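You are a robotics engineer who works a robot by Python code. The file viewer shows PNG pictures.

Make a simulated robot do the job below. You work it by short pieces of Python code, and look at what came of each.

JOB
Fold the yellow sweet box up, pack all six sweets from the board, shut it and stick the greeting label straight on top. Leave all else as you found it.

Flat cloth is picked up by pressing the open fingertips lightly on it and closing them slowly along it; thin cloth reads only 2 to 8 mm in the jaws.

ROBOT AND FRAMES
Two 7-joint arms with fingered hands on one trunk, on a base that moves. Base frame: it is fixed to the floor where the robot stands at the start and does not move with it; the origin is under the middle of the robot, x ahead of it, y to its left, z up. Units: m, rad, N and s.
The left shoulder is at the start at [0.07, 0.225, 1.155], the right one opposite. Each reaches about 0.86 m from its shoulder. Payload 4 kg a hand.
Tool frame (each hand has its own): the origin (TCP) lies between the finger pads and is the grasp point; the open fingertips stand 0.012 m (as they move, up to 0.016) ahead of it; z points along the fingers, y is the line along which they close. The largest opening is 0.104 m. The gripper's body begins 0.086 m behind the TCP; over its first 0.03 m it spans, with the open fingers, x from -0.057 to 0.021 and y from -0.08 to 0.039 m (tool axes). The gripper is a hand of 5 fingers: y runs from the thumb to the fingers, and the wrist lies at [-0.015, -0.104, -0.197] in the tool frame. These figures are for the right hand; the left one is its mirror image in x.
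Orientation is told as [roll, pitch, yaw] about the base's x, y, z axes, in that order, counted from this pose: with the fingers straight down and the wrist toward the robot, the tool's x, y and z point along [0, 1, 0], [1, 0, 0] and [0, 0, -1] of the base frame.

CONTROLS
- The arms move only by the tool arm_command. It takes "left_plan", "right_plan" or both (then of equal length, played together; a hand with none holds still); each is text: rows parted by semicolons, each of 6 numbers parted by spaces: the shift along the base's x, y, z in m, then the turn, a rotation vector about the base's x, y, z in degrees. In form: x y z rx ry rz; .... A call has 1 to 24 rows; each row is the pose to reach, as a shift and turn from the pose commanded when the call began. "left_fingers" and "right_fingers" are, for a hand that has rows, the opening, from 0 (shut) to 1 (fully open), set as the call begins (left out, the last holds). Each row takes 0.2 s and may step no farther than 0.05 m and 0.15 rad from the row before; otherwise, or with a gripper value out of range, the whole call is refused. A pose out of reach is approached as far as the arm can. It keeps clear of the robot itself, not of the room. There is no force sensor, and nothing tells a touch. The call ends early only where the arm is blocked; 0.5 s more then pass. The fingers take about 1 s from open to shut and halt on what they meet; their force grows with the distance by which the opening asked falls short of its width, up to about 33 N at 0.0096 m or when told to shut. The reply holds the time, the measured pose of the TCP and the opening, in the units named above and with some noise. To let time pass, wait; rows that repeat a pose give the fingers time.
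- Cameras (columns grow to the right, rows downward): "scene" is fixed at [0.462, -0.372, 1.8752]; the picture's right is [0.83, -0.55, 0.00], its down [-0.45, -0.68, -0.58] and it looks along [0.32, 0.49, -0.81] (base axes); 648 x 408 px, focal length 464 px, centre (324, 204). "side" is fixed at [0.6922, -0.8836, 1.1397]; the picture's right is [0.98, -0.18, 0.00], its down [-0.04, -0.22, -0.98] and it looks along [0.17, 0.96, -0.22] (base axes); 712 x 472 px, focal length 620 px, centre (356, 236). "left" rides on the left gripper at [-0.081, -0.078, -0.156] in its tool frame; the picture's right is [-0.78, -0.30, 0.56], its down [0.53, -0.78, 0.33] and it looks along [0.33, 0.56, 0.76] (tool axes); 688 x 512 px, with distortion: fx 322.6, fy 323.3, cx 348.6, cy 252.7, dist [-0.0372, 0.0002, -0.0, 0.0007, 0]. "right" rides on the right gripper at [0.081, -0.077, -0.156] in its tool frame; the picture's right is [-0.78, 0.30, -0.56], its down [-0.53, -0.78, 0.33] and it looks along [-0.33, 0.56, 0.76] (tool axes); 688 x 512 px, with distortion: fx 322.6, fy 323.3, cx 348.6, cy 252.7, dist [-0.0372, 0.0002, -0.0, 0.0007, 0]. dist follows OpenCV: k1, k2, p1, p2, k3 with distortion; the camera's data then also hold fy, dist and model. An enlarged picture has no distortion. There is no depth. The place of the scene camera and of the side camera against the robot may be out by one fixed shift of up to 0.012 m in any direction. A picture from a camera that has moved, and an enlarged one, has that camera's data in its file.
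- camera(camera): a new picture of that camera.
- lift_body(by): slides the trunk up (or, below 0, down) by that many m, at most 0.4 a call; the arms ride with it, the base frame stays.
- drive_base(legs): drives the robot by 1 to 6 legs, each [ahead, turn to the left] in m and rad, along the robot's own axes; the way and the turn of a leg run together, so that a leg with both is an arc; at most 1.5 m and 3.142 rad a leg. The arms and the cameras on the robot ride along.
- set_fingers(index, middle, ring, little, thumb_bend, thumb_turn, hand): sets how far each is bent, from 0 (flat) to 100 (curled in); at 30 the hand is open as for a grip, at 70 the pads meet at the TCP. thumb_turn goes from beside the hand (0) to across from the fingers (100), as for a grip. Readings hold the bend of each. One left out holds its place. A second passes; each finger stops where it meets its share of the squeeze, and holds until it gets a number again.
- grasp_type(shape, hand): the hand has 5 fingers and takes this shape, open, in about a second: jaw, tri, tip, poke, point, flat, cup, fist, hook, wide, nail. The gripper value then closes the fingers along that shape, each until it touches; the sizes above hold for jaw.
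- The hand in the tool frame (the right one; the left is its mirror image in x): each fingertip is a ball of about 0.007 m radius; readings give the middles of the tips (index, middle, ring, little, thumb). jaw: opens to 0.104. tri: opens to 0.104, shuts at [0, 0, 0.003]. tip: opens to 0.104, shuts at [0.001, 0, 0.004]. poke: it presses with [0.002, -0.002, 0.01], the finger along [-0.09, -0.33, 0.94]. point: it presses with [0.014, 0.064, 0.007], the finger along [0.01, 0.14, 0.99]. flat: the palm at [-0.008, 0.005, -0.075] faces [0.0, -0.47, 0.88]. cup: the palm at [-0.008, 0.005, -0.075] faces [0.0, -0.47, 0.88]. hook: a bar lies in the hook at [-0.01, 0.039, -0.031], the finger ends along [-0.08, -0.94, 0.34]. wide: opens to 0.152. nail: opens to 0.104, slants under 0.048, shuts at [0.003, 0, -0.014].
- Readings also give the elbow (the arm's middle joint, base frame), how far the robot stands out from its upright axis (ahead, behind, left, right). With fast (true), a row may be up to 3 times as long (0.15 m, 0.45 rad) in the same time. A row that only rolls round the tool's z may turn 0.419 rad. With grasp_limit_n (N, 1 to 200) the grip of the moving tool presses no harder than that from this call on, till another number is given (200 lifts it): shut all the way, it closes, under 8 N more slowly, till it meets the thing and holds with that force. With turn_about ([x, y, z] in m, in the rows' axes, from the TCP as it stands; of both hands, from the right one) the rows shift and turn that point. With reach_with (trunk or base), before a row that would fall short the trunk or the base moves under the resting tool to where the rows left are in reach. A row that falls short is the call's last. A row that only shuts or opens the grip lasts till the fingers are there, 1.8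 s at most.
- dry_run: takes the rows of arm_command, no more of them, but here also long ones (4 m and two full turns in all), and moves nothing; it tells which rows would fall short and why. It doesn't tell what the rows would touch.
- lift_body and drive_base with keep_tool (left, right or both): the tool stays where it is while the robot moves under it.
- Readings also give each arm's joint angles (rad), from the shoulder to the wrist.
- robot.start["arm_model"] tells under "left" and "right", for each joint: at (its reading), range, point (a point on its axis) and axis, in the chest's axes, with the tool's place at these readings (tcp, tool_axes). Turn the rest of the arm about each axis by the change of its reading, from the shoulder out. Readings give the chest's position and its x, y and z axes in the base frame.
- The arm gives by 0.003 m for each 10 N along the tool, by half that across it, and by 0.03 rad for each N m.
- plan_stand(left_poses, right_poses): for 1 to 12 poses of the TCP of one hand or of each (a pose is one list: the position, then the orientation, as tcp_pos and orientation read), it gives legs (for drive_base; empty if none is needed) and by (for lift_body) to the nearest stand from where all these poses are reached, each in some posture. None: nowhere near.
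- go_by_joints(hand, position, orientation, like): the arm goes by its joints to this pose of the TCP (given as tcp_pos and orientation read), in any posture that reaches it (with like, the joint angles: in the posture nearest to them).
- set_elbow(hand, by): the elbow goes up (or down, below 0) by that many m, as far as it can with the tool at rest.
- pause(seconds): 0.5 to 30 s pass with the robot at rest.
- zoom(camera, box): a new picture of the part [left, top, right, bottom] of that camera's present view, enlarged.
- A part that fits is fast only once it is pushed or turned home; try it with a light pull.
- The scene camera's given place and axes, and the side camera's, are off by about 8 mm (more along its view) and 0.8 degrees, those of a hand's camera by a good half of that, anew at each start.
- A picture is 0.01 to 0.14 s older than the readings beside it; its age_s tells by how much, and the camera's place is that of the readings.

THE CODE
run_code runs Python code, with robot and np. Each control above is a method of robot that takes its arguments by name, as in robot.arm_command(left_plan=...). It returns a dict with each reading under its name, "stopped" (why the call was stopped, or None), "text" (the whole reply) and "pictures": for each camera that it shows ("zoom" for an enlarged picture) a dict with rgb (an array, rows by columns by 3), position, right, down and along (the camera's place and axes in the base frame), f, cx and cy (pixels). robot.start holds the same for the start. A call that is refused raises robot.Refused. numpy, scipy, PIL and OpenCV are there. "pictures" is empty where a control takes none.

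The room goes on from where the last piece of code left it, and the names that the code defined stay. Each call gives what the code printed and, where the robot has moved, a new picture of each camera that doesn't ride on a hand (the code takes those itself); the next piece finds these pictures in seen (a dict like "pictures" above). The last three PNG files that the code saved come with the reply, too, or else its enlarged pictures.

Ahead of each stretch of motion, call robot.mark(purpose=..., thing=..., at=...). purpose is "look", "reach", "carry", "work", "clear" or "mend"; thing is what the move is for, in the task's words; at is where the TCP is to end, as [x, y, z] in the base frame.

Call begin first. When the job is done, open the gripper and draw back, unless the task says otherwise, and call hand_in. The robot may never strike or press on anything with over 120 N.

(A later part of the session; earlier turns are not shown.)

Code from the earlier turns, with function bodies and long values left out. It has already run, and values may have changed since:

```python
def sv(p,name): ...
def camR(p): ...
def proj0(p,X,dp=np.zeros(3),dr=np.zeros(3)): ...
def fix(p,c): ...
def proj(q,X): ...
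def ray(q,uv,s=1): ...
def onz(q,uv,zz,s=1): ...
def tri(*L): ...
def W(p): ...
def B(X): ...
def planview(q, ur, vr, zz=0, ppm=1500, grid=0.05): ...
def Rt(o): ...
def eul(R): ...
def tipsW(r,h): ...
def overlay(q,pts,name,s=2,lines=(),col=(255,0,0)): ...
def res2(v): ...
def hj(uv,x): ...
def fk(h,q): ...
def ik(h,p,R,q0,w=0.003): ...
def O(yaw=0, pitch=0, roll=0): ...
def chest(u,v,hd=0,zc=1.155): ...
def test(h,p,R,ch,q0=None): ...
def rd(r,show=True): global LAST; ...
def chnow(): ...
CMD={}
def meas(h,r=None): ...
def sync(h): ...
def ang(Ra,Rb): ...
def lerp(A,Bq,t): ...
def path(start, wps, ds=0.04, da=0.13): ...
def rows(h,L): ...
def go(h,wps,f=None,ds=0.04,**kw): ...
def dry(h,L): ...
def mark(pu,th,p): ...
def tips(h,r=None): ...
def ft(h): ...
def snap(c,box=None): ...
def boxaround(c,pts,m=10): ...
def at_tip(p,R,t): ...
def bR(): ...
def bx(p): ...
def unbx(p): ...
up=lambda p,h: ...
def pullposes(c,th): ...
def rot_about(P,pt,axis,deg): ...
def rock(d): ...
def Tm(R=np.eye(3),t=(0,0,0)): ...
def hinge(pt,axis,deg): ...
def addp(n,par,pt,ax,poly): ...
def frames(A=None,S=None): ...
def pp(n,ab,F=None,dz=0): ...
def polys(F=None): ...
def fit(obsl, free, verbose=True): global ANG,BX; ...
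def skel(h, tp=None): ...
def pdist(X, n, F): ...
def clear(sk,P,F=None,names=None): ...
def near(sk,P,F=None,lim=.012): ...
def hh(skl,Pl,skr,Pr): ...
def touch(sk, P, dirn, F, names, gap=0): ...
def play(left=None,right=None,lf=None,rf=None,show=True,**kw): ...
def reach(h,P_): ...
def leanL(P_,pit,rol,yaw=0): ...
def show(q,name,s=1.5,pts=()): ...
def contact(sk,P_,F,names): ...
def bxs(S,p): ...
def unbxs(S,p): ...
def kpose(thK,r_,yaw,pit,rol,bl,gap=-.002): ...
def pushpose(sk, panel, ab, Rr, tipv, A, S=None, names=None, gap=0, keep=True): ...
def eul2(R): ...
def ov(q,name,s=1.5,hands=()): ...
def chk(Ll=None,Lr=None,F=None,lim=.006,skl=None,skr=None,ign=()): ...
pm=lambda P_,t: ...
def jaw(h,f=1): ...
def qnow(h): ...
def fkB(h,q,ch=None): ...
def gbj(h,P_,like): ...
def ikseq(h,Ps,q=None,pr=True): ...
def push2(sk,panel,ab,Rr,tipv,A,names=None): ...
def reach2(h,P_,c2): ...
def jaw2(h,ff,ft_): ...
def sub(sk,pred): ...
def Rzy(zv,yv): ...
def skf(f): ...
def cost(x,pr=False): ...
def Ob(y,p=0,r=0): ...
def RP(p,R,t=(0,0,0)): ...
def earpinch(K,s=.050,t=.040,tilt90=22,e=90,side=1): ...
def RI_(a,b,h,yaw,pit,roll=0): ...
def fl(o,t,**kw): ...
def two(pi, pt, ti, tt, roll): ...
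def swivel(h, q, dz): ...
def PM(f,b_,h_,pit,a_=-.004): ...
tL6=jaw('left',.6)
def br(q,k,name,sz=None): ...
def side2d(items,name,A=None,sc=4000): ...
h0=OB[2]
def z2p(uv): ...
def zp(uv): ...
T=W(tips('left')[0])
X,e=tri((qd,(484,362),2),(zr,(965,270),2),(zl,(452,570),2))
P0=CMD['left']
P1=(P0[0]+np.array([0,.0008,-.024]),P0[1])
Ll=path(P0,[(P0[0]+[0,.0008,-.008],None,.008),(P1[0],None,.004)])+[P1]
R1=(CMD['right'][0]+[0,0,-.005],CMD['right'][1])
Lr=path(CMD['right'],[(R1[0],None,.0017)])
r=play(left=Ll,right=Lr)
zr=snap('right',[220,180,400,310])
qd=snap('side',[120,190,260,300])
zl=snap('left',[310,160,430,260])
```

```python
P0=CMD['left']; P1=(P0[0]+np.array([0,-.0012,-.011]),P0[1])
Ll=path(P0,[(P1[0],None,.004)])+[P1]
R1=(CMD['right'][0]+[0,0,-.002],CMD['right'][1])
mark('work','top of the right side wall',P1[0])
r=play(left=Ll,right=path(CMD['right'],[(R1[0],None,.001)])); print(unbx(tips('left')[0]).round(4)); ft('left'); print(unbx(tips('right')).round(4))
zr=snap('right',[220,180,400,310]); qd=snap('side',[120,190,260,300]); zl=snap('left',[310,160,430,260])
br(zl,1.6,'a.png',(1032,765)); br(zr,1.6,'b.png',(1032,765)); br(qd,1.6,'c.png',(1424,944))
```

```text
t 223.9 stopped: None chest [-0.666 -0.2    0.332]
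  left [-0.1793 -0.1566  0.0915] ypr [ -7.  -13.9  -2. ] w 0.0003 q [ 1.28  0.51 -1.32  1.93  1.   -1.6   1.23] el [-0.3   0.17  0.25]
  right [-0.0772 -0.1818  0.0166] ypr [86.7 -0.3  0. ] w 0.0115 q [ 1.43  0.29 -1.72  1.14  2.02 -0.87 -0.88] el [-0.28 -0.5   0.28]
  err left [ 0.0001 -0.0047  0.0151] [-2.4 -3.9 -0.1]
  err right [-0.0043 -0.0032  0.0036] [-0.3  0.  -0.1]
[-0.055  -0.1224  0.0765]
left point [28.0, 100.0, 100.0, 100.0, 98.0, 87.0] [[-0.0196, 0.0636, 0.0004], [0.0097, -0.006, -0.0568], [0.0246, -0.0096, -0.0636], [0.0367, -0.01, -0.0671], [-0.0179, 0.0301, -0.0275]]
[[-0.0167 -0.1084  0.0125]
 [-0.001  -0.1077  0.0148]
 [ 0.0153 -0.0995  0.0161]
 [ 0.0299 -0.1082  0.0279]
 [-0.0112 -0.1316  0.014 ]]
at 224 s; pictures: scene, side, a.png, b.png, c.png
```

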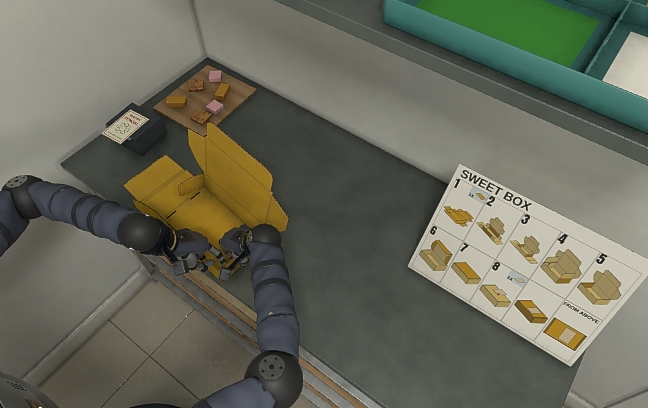

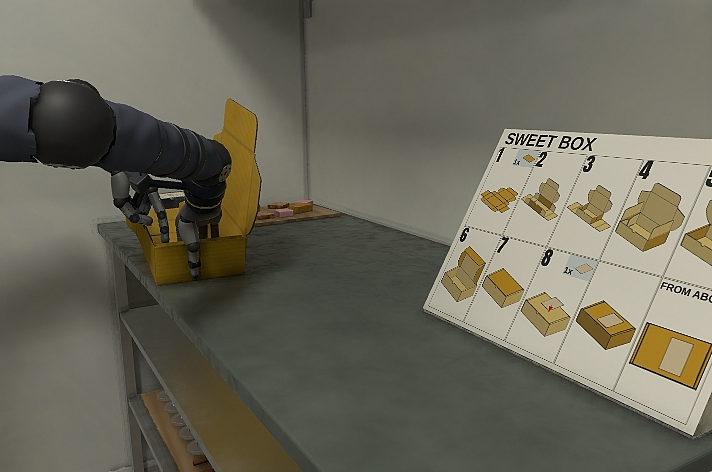

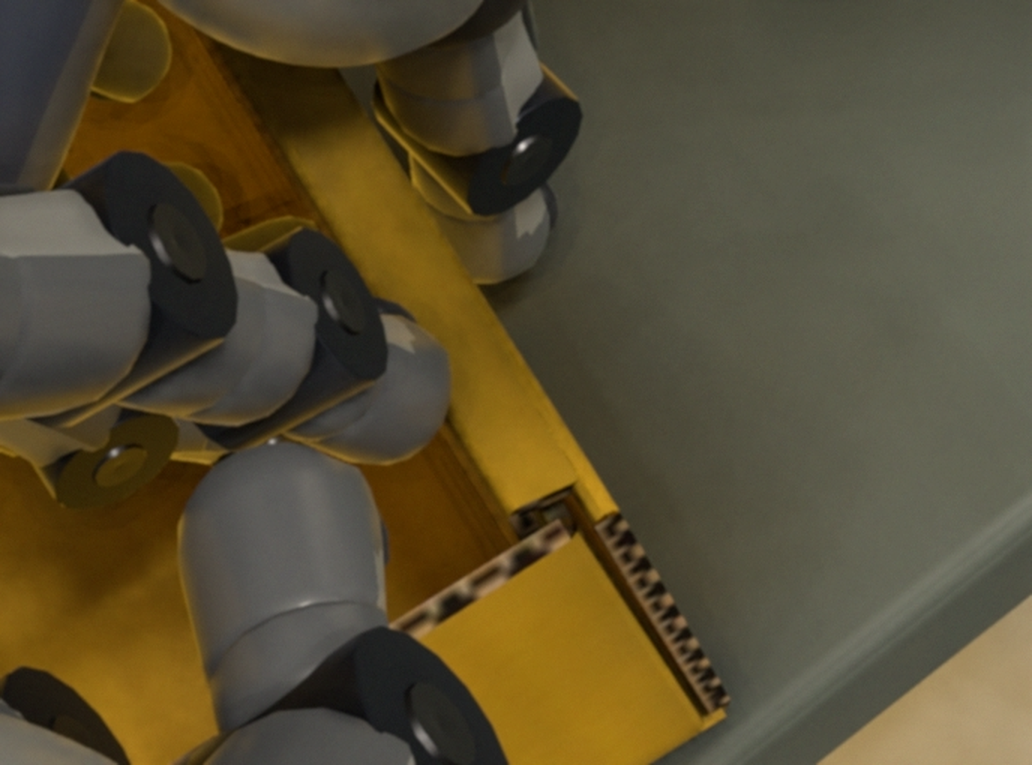

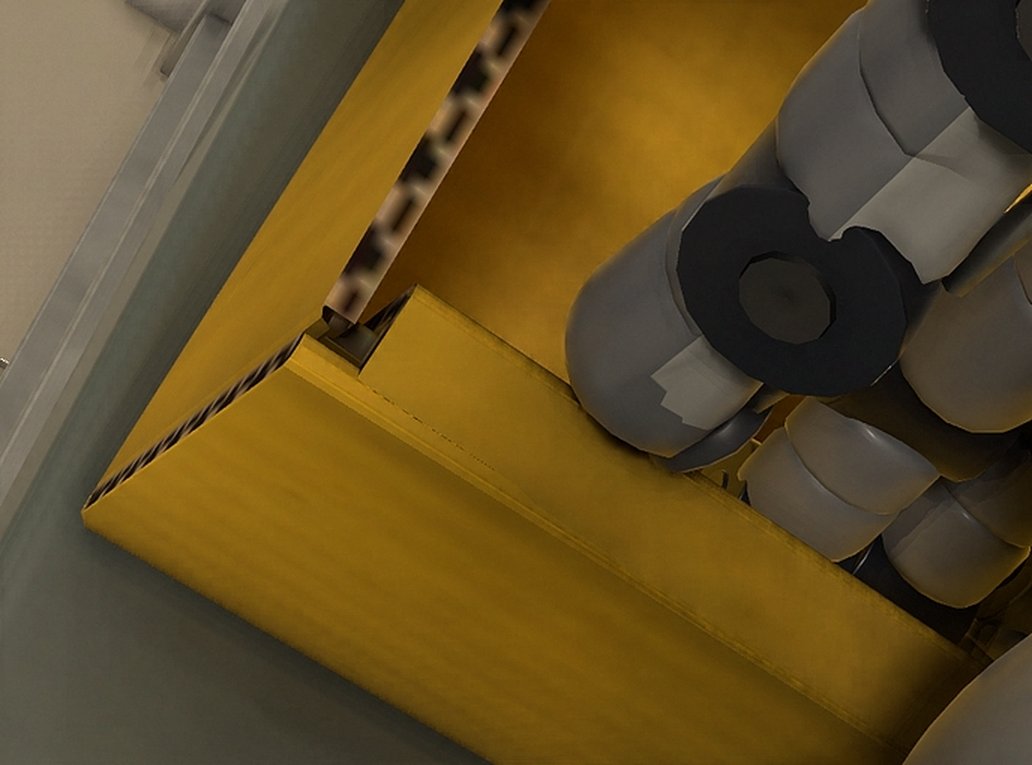

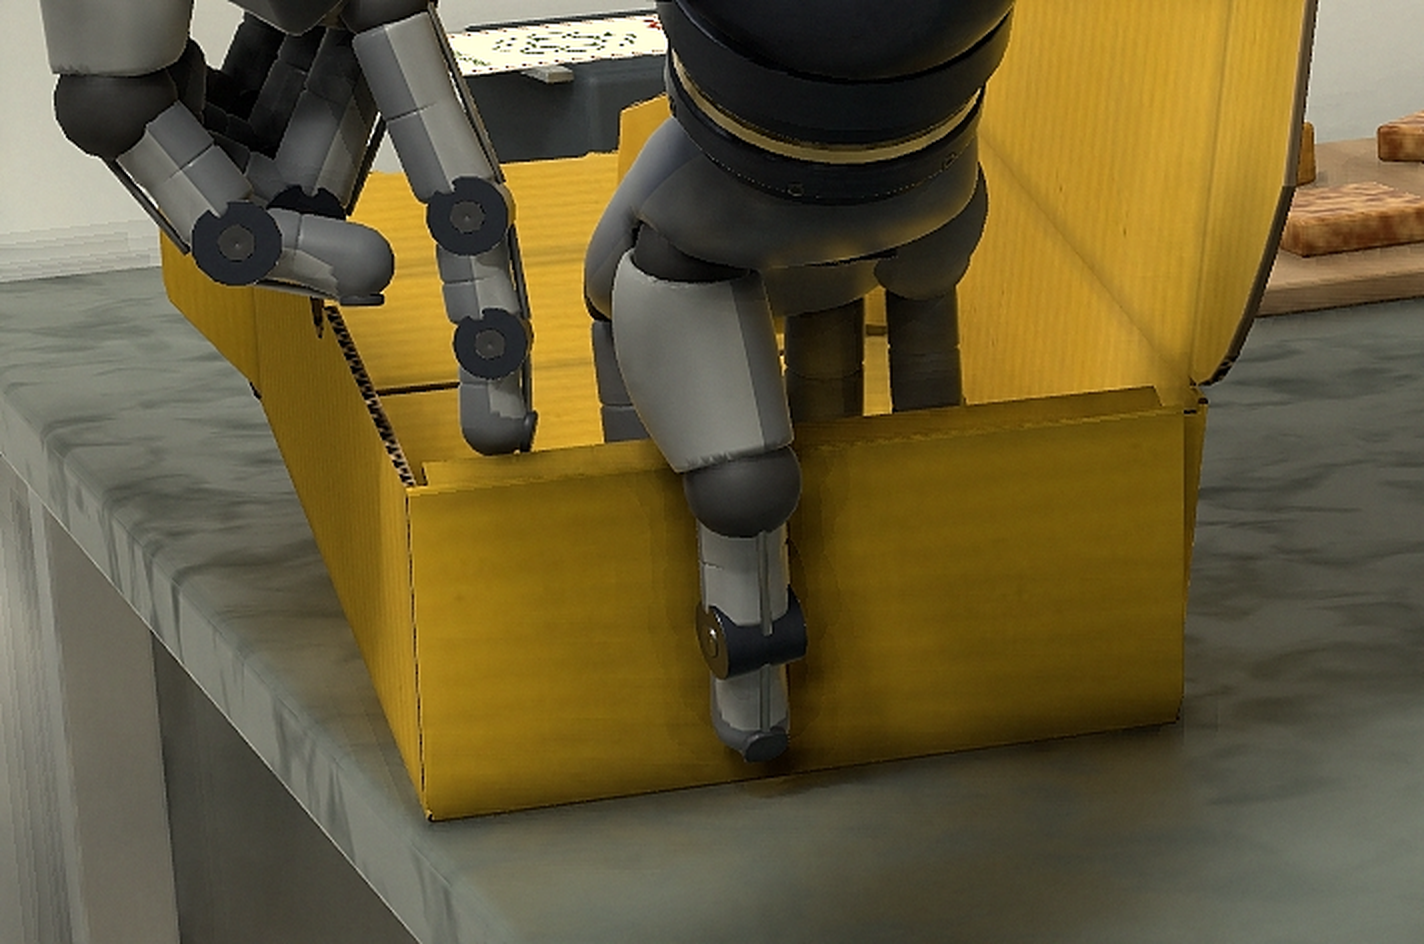

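```python
P0=CMD['left']; P1=(P0[0]+np.array([0,.007,0]),P0[1])
Ll=path(P0,[(P0[0]+[0,.004,.004],None,.003),(P1[0]+[0,0,.004],None,.002),(P1[0],None,.002)])
mark('work','top of the right side wall',P1[0])
r=play(left=Ll); print(unbx(tips('left')[0]).round(4)); ft('left'); print(unbx(tips('right')).round(4))
zr=snap('right',[220,180,400,310]); qd=snap('side',[120,190,260,300]); zl=snap('left',[310,160,430,260])
br(zl,1.6,'a.png',(1032,765)); br(zr,1.6,'b.png',(1032,765)); br(qd,1.6,'c.png',(1424,944))
```

```text
t 225.5 stopped: None chest [-0.666 -0.2    0.332]
  left [-0.1779 -0.1517  0.0926] ypr [ -7.1 -13.6  -1.8] w 0.096 q [ 1.28  0.52 -1.32  1.94  1.   -1.6   1.22] el [-0.31  0.17  0.25]
  right [-0.077  -0.1777  0.0166] ypr [87.  -0.2  0.2] w 0.011 q [ 1.43  0.28 -1.72  1.13  2.02 -0.87 -0.89] el [-0.28 -0.5   0.29]
  err left [ 0.0016 -0.0068  0.0162] [-2.2 -4.1 -0.3]
[-0.055  -0.1109  0.0784]
left point [29.0, 100.0, 100.0, 100.0, 98.0, 87.0] [[-0.0131, 0.0619, 0.0], [0.0097, -0.006, -0.0568], [0.0246, -0.0096, -0.0636], [0.0367, -0.01, -0.0671], [-0.0179, 0.0301, -0.0275]]
[[-0.0183 -0.1034  0.0129]
 [-0.0018 -0.1028  0.0132]
 [ 0.0153 -0.0953  0.016 ]
 [ 0.0308 -0.1034  0.028 ]
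 [-0.0124 -0.1259  0.0142]]
at 226 s; pictures: scene, side, a.png, b.png, c.png
```

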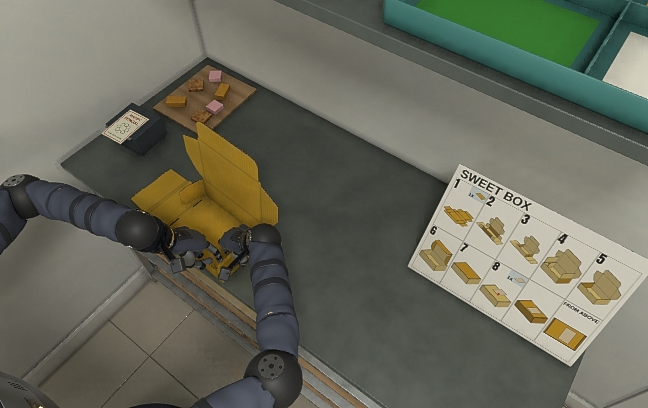

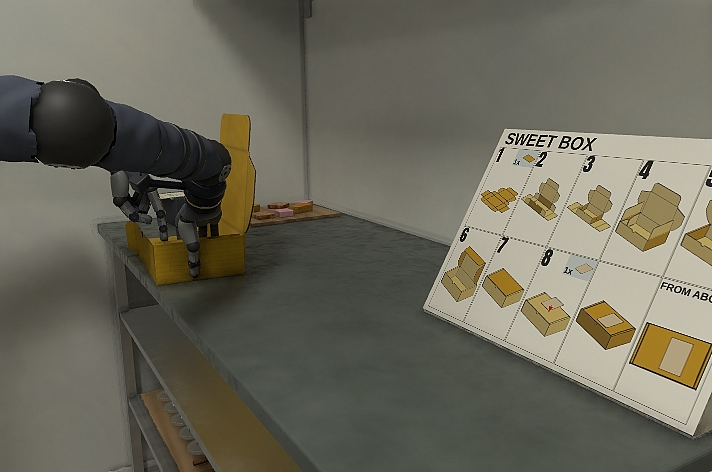

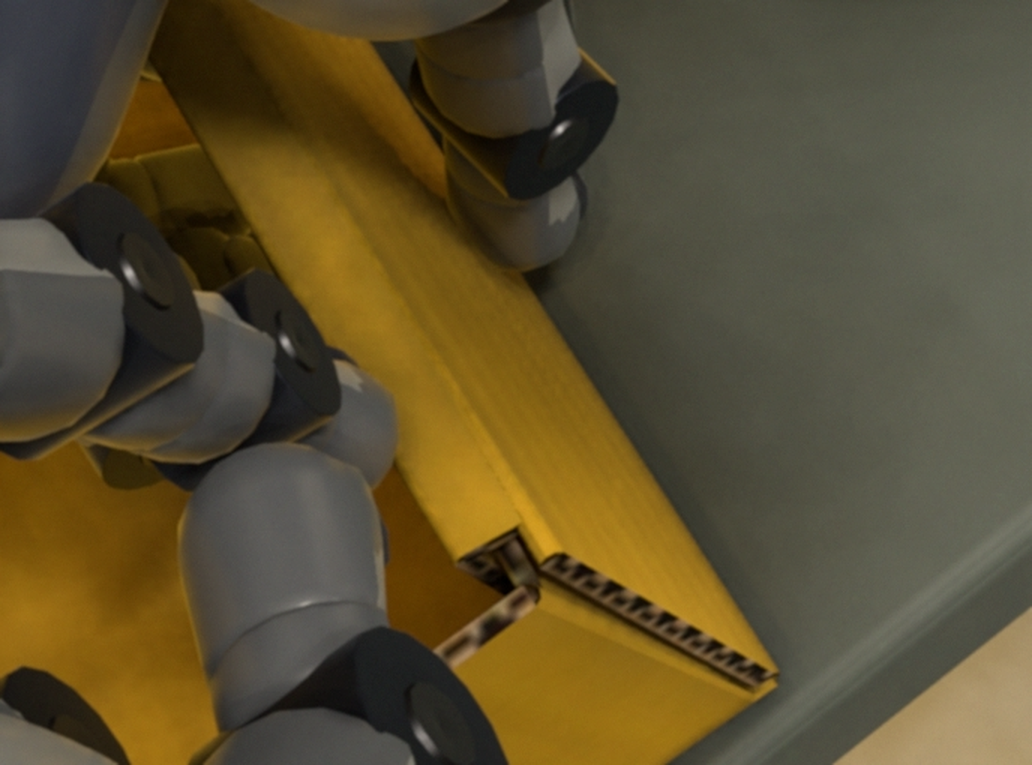

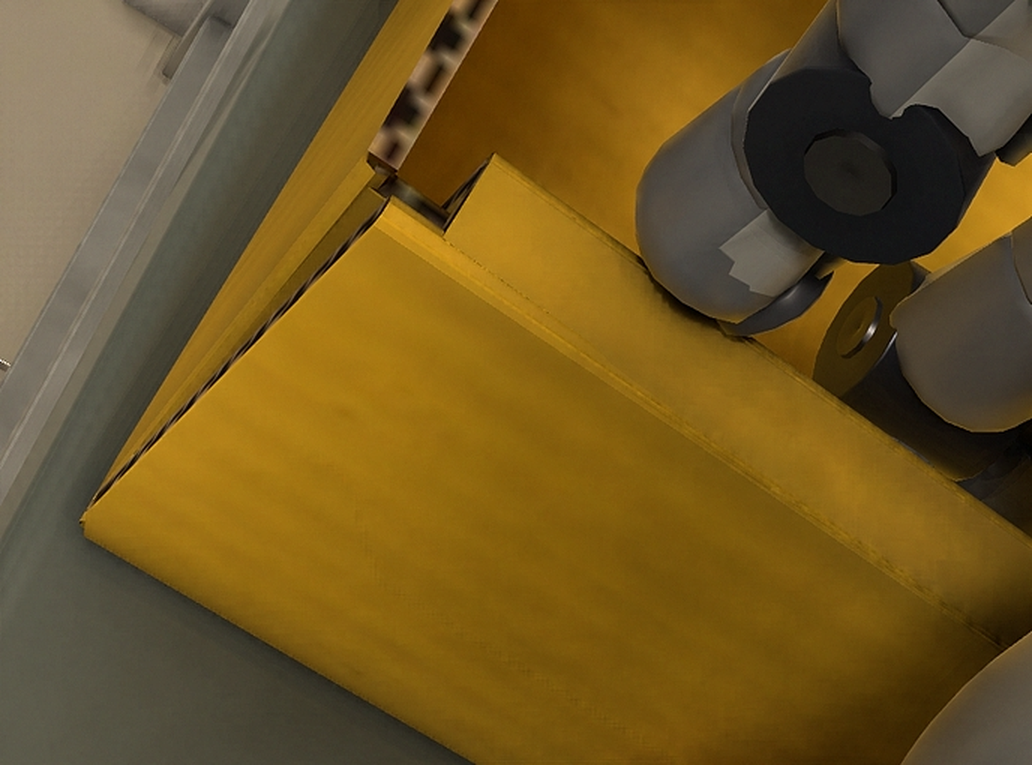

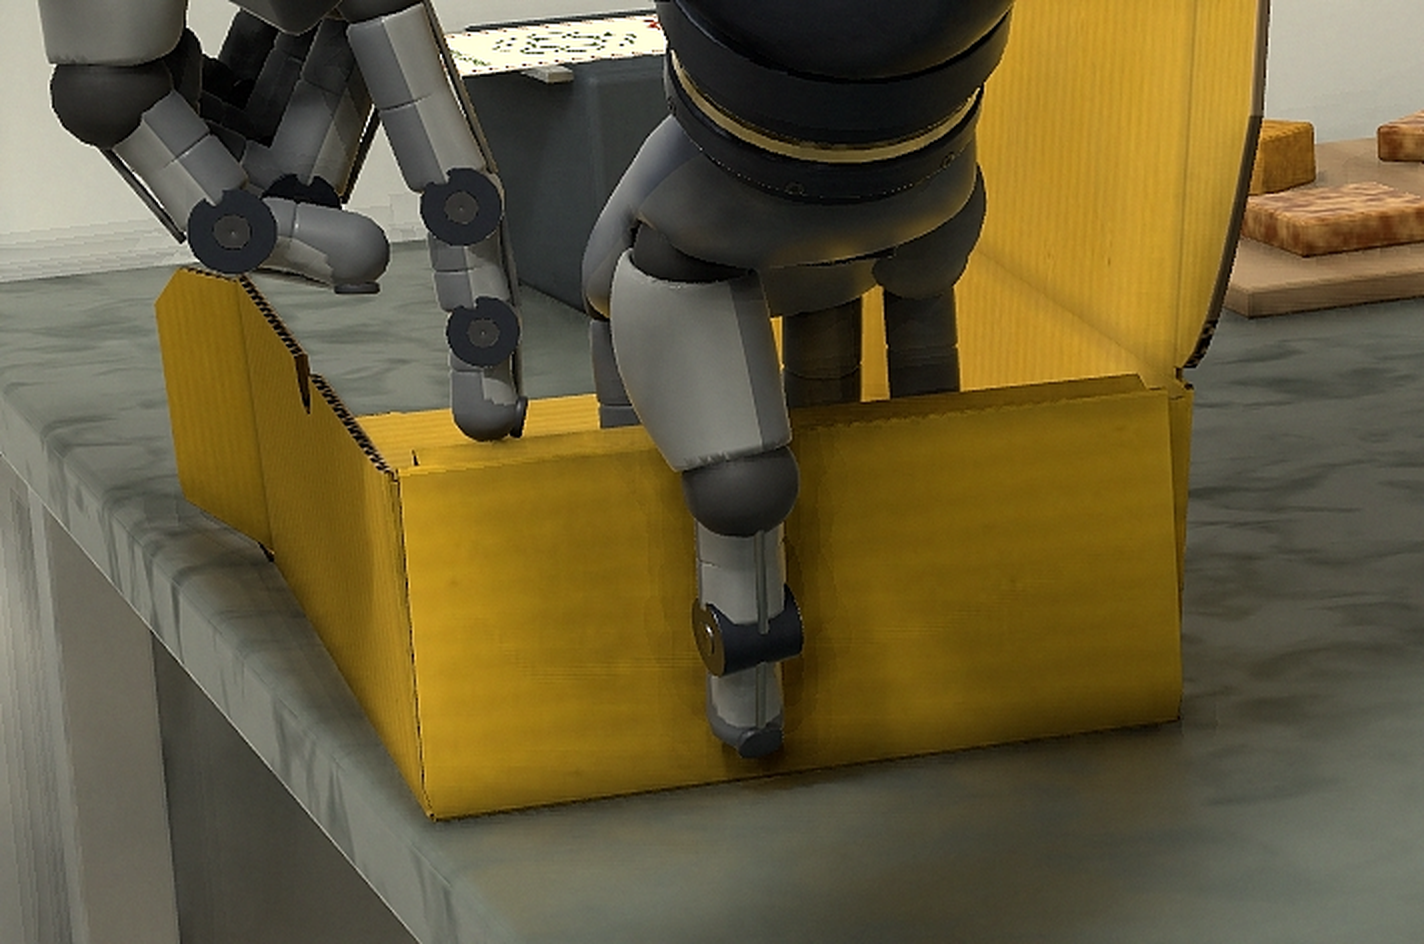

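```python
mark('work','right inner wall (out against the ears)',CMD['right'][0])
r=play(right=[CMD['right']]*5,rf=0,grasp_limit_n=200); print(unbx(tips('left')[0]).round(4)); ft('right'); print(unbx(tips('right')).round(4))
zr=snap('right',[220,180,400,310]); qd=snap('side',[120,190,260,300]); zl=snap('left',[310,160,430,260])
br(zl,1.6,'a.png',(1032,765)); br(zr,1.6,'b.png',(1032,765)); br(qd,1.6,'c.png',(1424,944))
```

```text
t 226.9 stopped: None chest [-0.666 -0.199  0.332]
  left [-0.1786 -0.1508  0.0921] ypr [ -6.8 -13.9  -1.6] w 0.096 q [ 1.28  0.52 -1.32  1.94  1.   -1.6   1.22] el [-0.31  0.17  0.25]
  right [-0.0764 -0.1797  0.0155] ypr [87.  -0.3  0.2] w 0.0066 q [ 1.42  0.28 -1.72  1.13  2.02 -0.88 -0.89] el [-0.28 -0.5   0.28]
  err right [-0.0034 -0.0011  0.0025] [-0.3  0.2  0.3]
[-0.0552 -0.1103  0.0779]
right jaw [70.0, 70.0, 69.0, 70.0, 67.0, 100.0] [[0.008, 0.0089, 0.0025], [-0.012, 0.0084, 0.0031], [-0.0275, 0.0095, -0.0011], [-0.0414, 0.009, -0.0114], [-0.001, -0.0094, 0.0015]]
[[-0.0194 -0.1072  0.0129]
 [ 0.0006 -0.1076  0.0123]
 [ 0.0161 -0.1064  0.0164]
 [ 0.03   -0.1067  0.0267]
 [-0.0103 -0.1254  0.014 ]]
at 227 s; pictures: scene, side, a.png, b.png, c.png
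```

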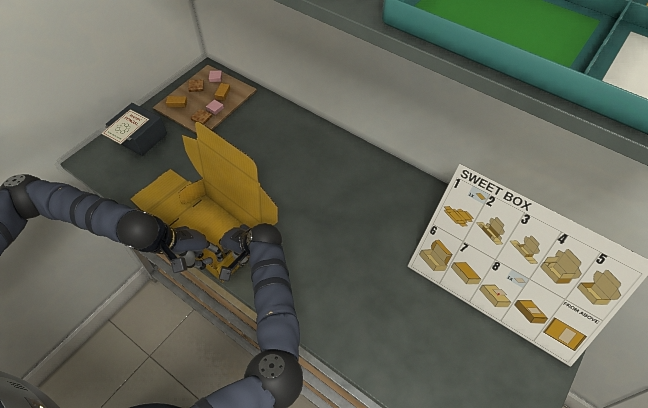

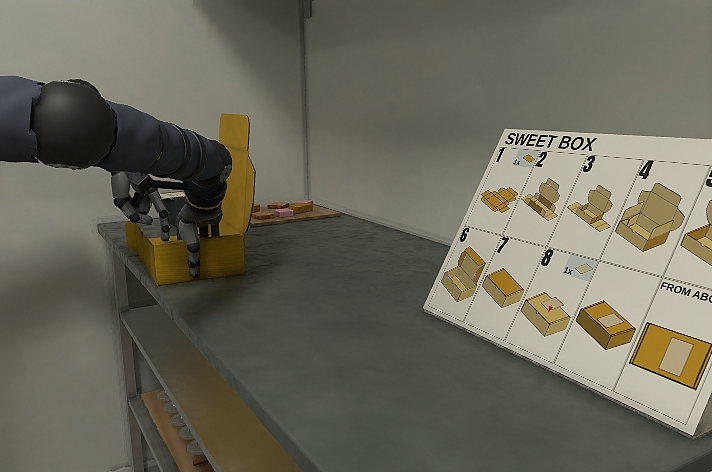

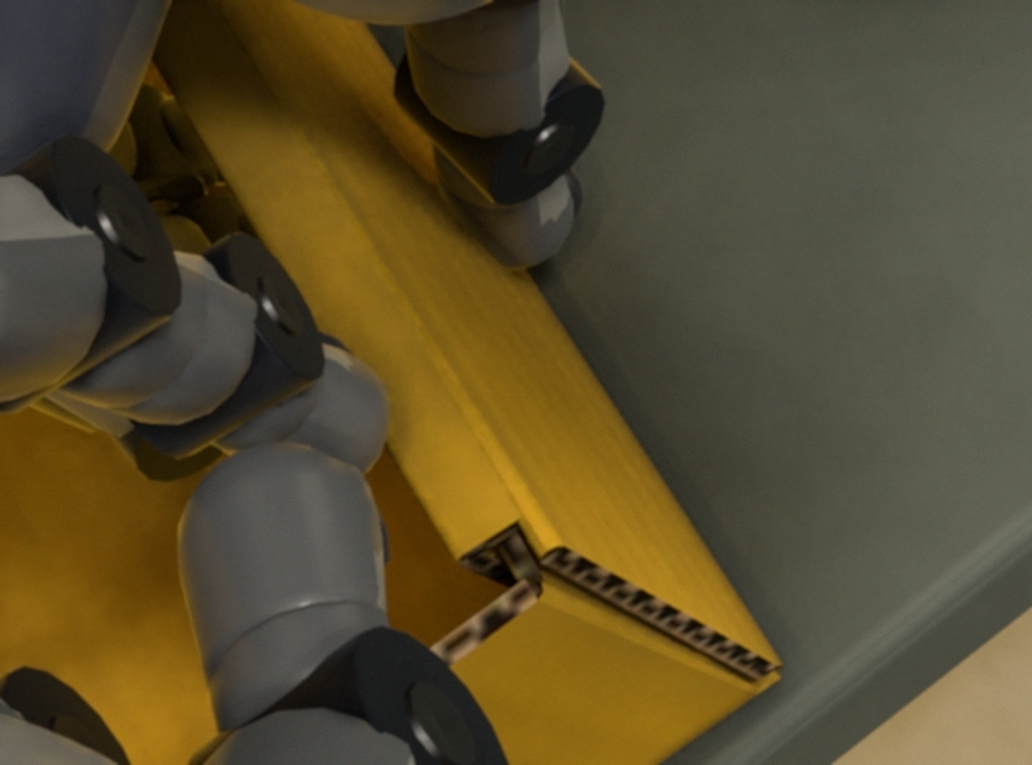

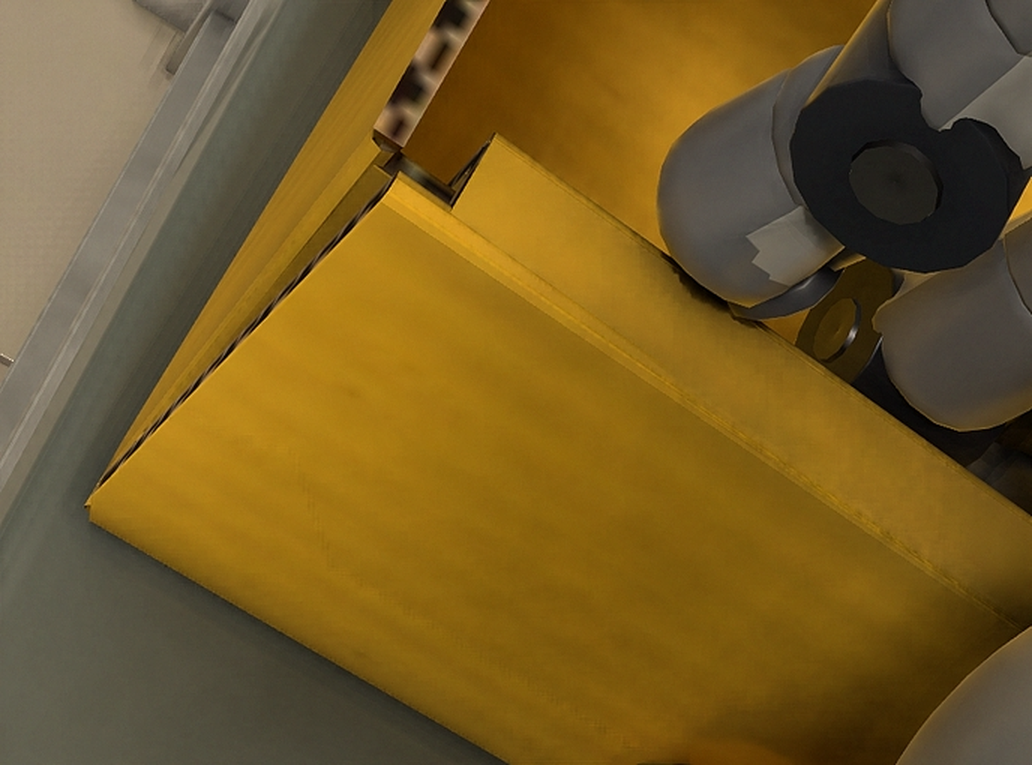

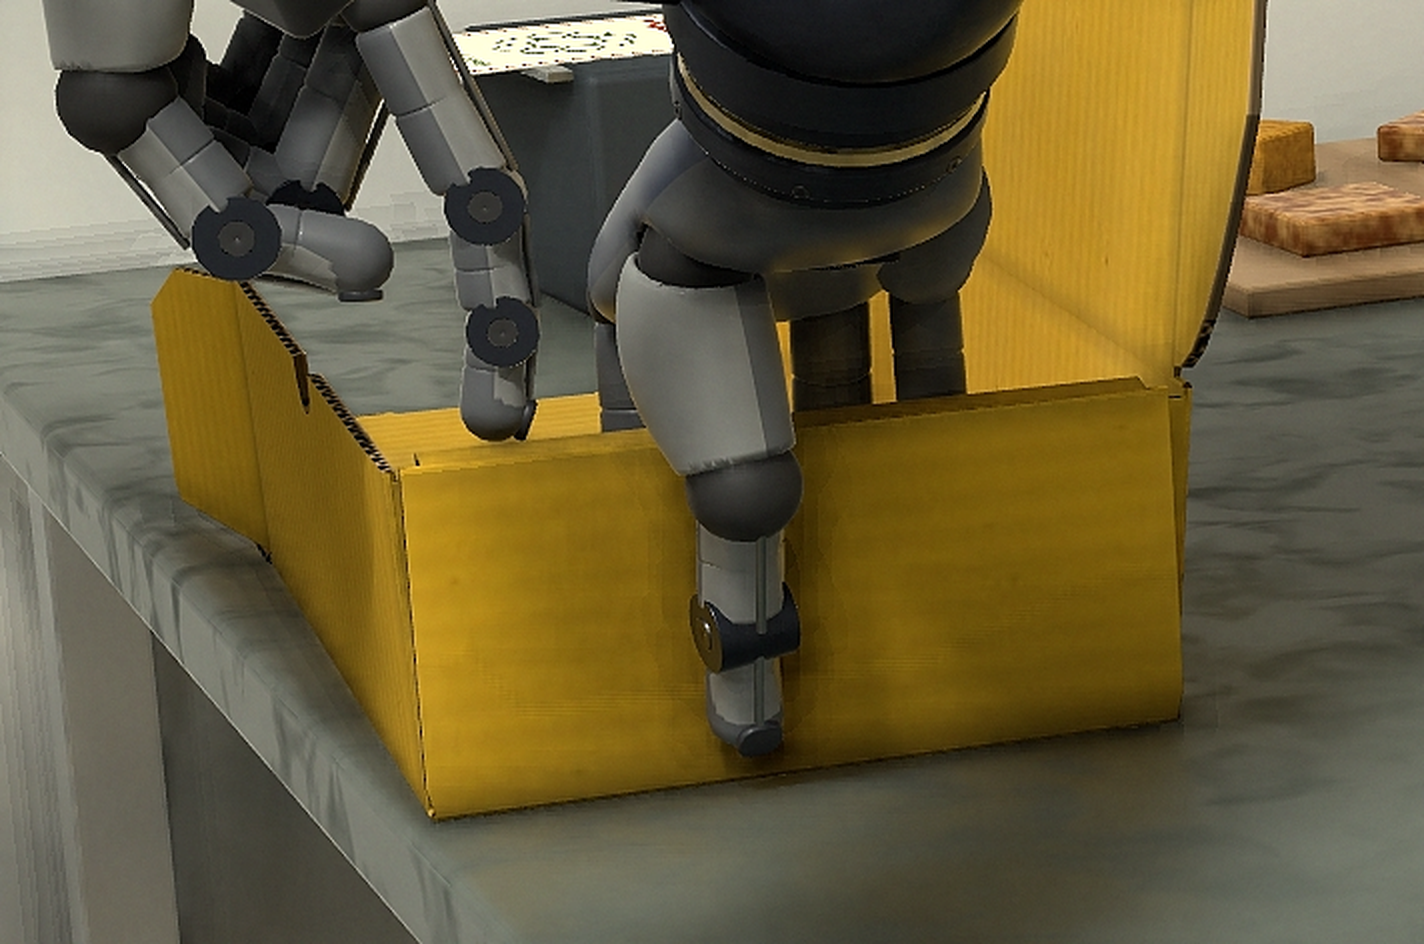

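```python
qf=snap('side'); p=proj(qf,W(bx([[-.072,-.114,.07],[.072,-.114,.07]]))); print(p)
def zat(cam,P,w):
    q=snap(cam); p=proj(q,W(P))[0]; H,Wd=q['rgb'].shape[:2]; hh_=w*H/Wd
    return snap(cam,[int(p[0]-w/2),int(p[1]-hh_/2),int(p[0]+w/2),int(p[1]+hh_/2)])
za=zat('side',bx([-.065,-.114,.07]),40); zb=zat('side',bx([.068,-.114,.07]),40); zc=zat('left',bx([-.072,-.114,.068]),50)
br(za,2,'a.png',(1068,708)); br(zb,2,'b.png',(1068,708)); br(zc,1.8,'c.png',(1032,765)); print(za['f'],zb['f'],zc['f'])
```

```text
[[155.2461 244.0891]
 [238.1855 235.1665]]
9920.7 9920.7 4439.4
at 227 s; pictures: a.png, b.png, c.png
```

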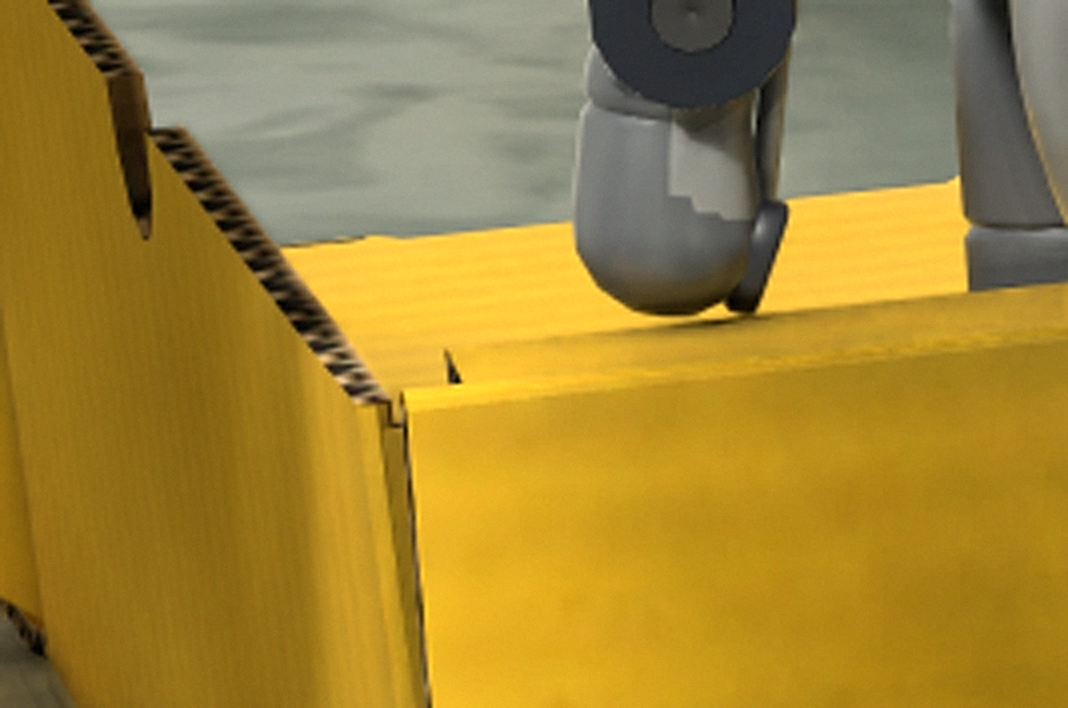

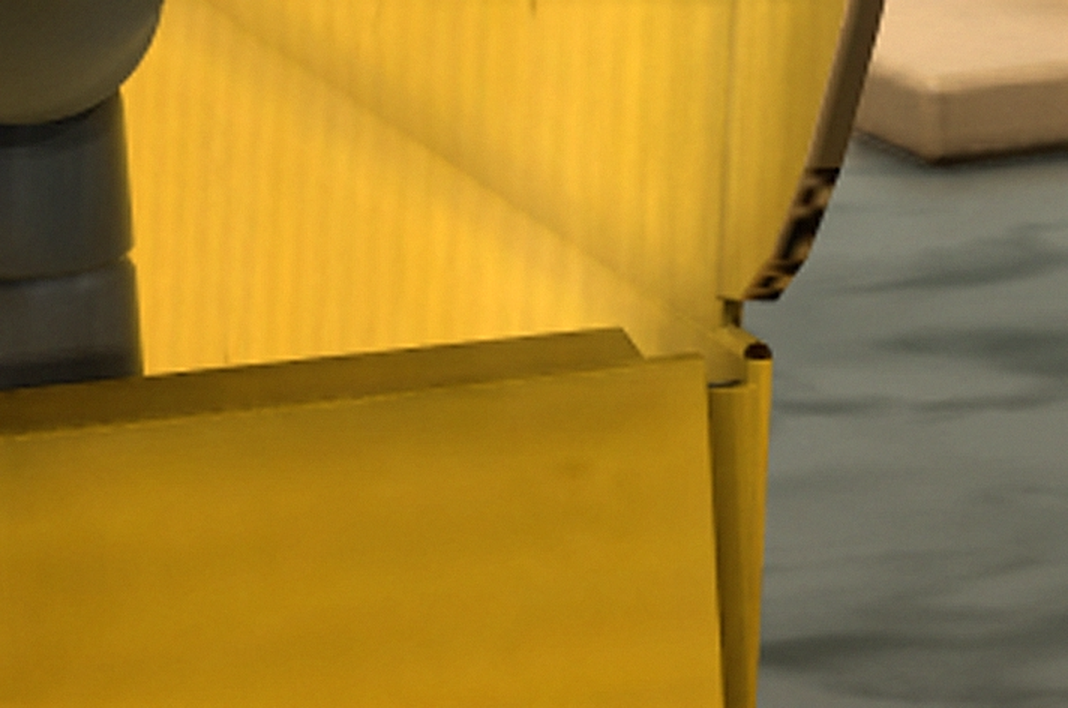

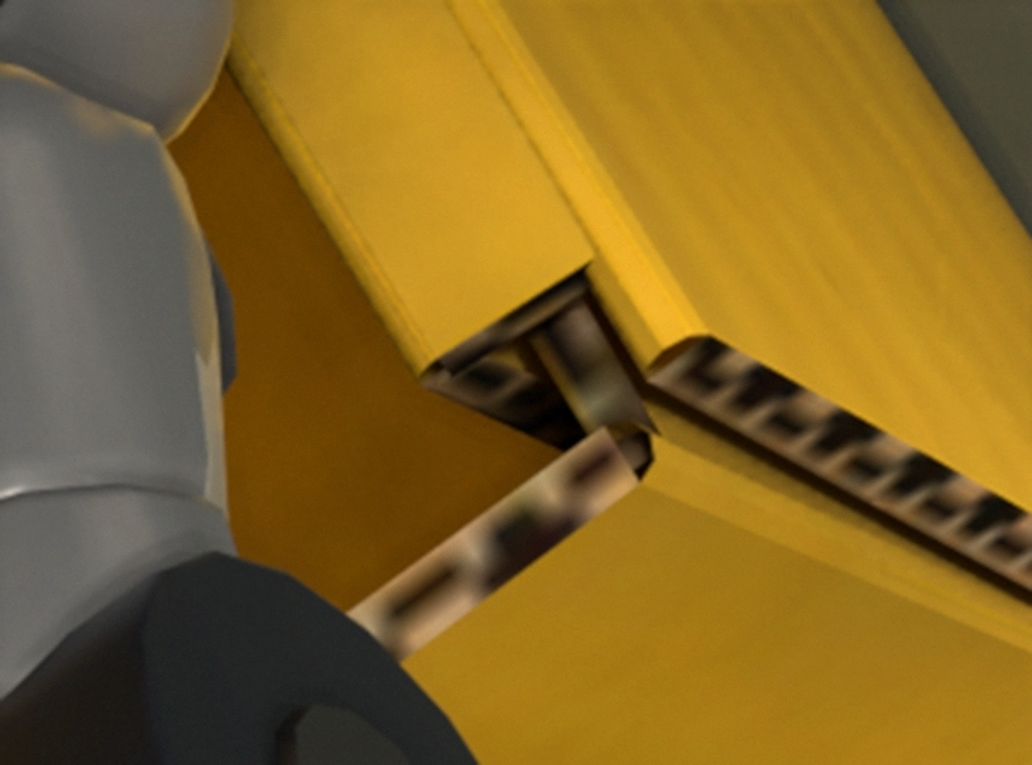

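```python
r=play(right=[CMD['right']]*3,rf=0,grasp_limit_n=6); print(unbx(tips('left')[0]).round(4)); print(unbx(tips('right')).round(4))
za=zat('side',bx([-.065,-.114,.07]),40); zb=zat('side',bx([.068,-.114,.07]),40); zc=zat('left',bx([-.072,-.114,.068]),50)
br(za,2,'a.png',(1068,708)); br(zb,2,'b.png',(1068,708)); br(zc,1.8,'c.png',(1032,765))
```

```text
t 228.0 stopped: None chest [-0.667 -0.199  0.332]
  left [-0.178  -0.1486  0.0914] ypr [ -6.6 -13.9  -1.6] w 0.0 q [ 1.28  0.52 -1.32  1.94  1.   -1.6   1.23] el [-0.31  0.17  0.25]
  right [-0.0756 -0.1795  0.0156] ypr [87.1 -0.3  0.3] w 0.0085 q [ 1.42  0.28 -1.72  1.13  2.02 -0.88 -0.89] el [-0.28 -0.5   0.28]
  err right [-0.0026 -0.0009  0.0026] [-0.3  0.3  0.4]
[-0.0541 -0.108   0.0764]
[[-0.0166 -0.1057  0.013 ]
 [ 0.0014 -0.1066  0.0129]
 [ 0.0169 -0.1046  0.0159]
 [ 0.0308 -0.1064  0.0267]
 [-0.0104 -0.1273  0.0126]]
at 228 s; pictures: scene, side, a.png, b.png, c.png
```

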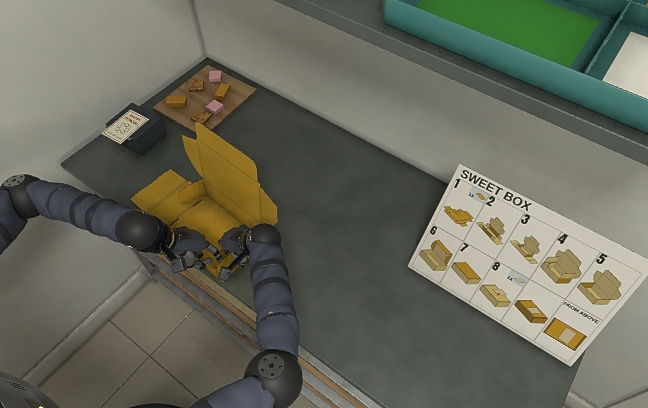

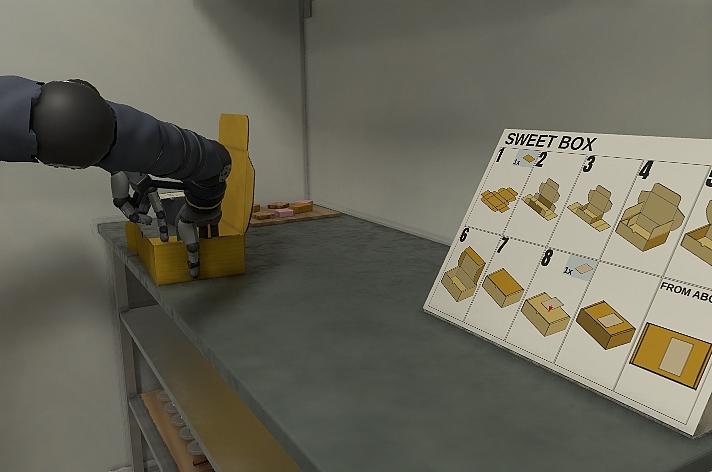

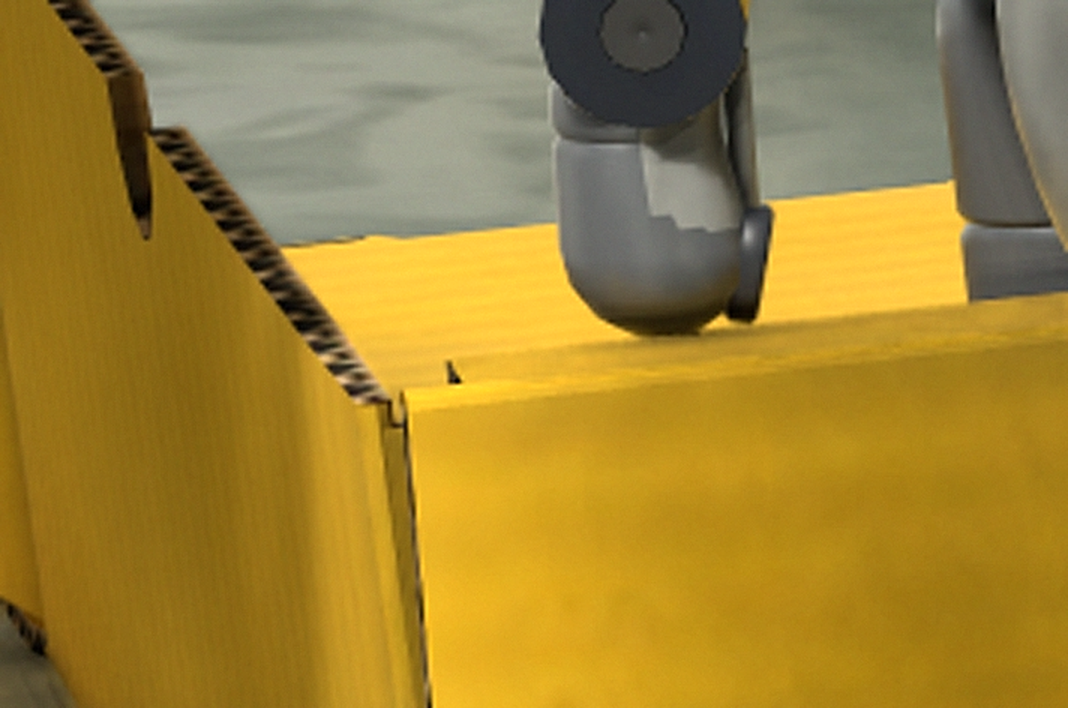

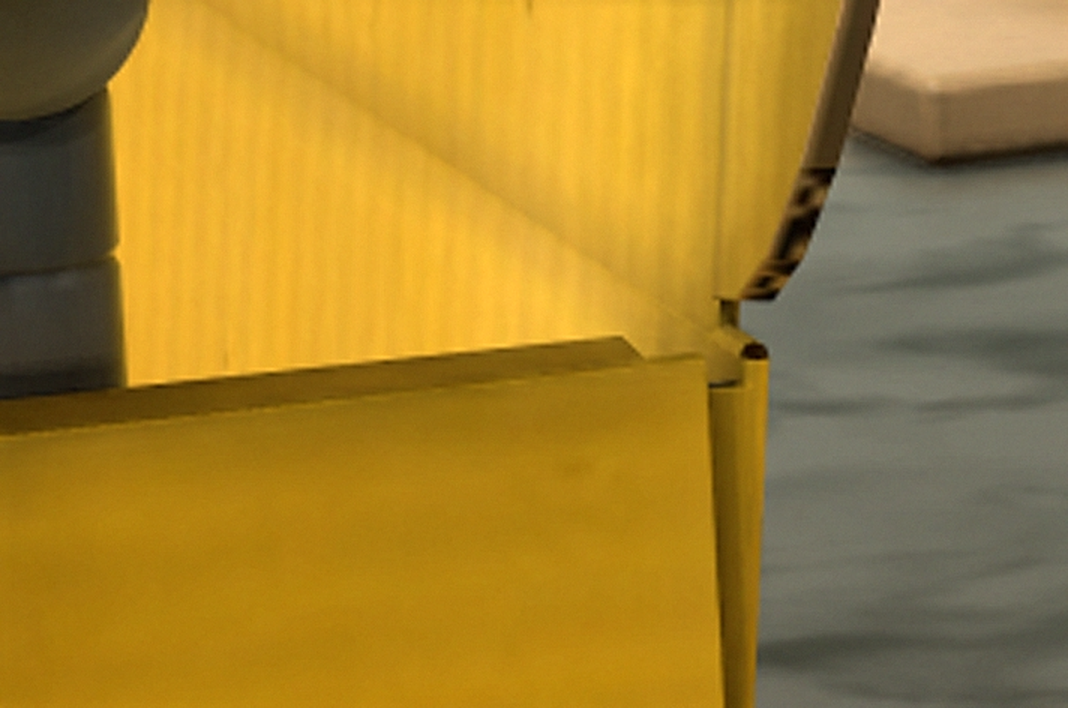

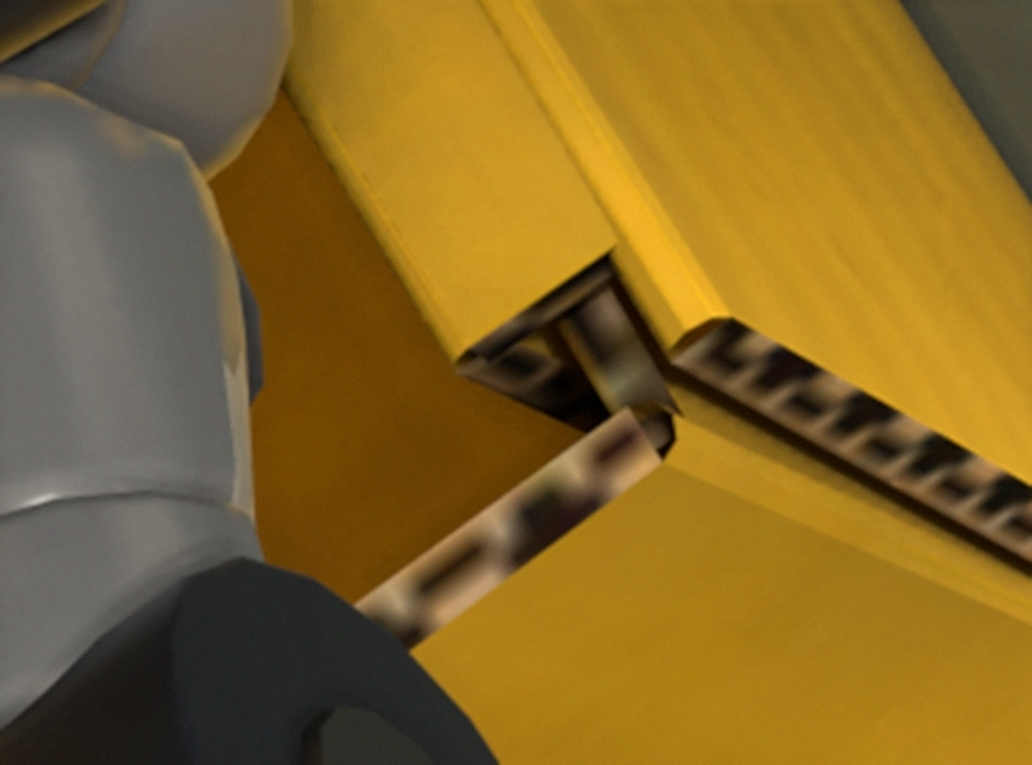

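```python
m=meas('left'); P0=CMD['left']
Pup=RP([-.095,-.02,.135],Ob(-8,15),tL6[0])
L1=path(P0,[(P0[0]+[0,-.002,.022],None,.011),(P0[0]+[-.005,.006,.05],None,.03)])
L2=path(L1[-1],[Pup])
mark('clear','right side wall of the box',Pup[0])
r=play(left=L1,show=False)
r=play(left=L2,right=[CMD['right']],rf=.4,grasp_limit_n=200)
print(unbx(tips('right')).round(4))
ql=snap('left'); z=zat('left',bx([-.03,-.114,.05]),160); za=zat('side',bx([0,-.114,.05]),140)
br(ql,1.6,'a.png',(1032,765)); br(z,2.2,'b.png',(1376,1020)); br(za,1.8,'c.png',(1068,708))
```

```text
t 231.2 stopped: None chest [-0.663 -0.198  0.331]
  left [-0.1908 -0.0669  0.1312] ypr [-10.7  14.8  -0.2] w 0.0961 q [ 1.2   0.94 -1.33  2.42  0.52 -1.41  1.28] el [-0.39  0.28  0.26]
  right [-0.0744 -0.1781  0.0127] ypr [86.9 -0.2  0.3] w 0.041 q [ 1.44  0.28 -1.74  1.14  2.04 -0.86 -0.89] el [-0.27 -0.5   0.29]
  err left [ 0.0005 -0.0013 -0.0009] [-0.1  0.2  0.5]
  err right [-0.0014  0.0005 -0.0003] [-0.2  0.4  0.2]
[[-0.0161 -0.0871  0.0086]
 [ 0.0017 -0.0861  0.0083]
 [ 0.0171 -0.0865  0.0123]
 [ 0.0334 -0.0845  0.0246]
 [-0.0098 -0.1435  0.0099]]
at 231 s; pictures: scene, side, a.png, b.png, c.png
```

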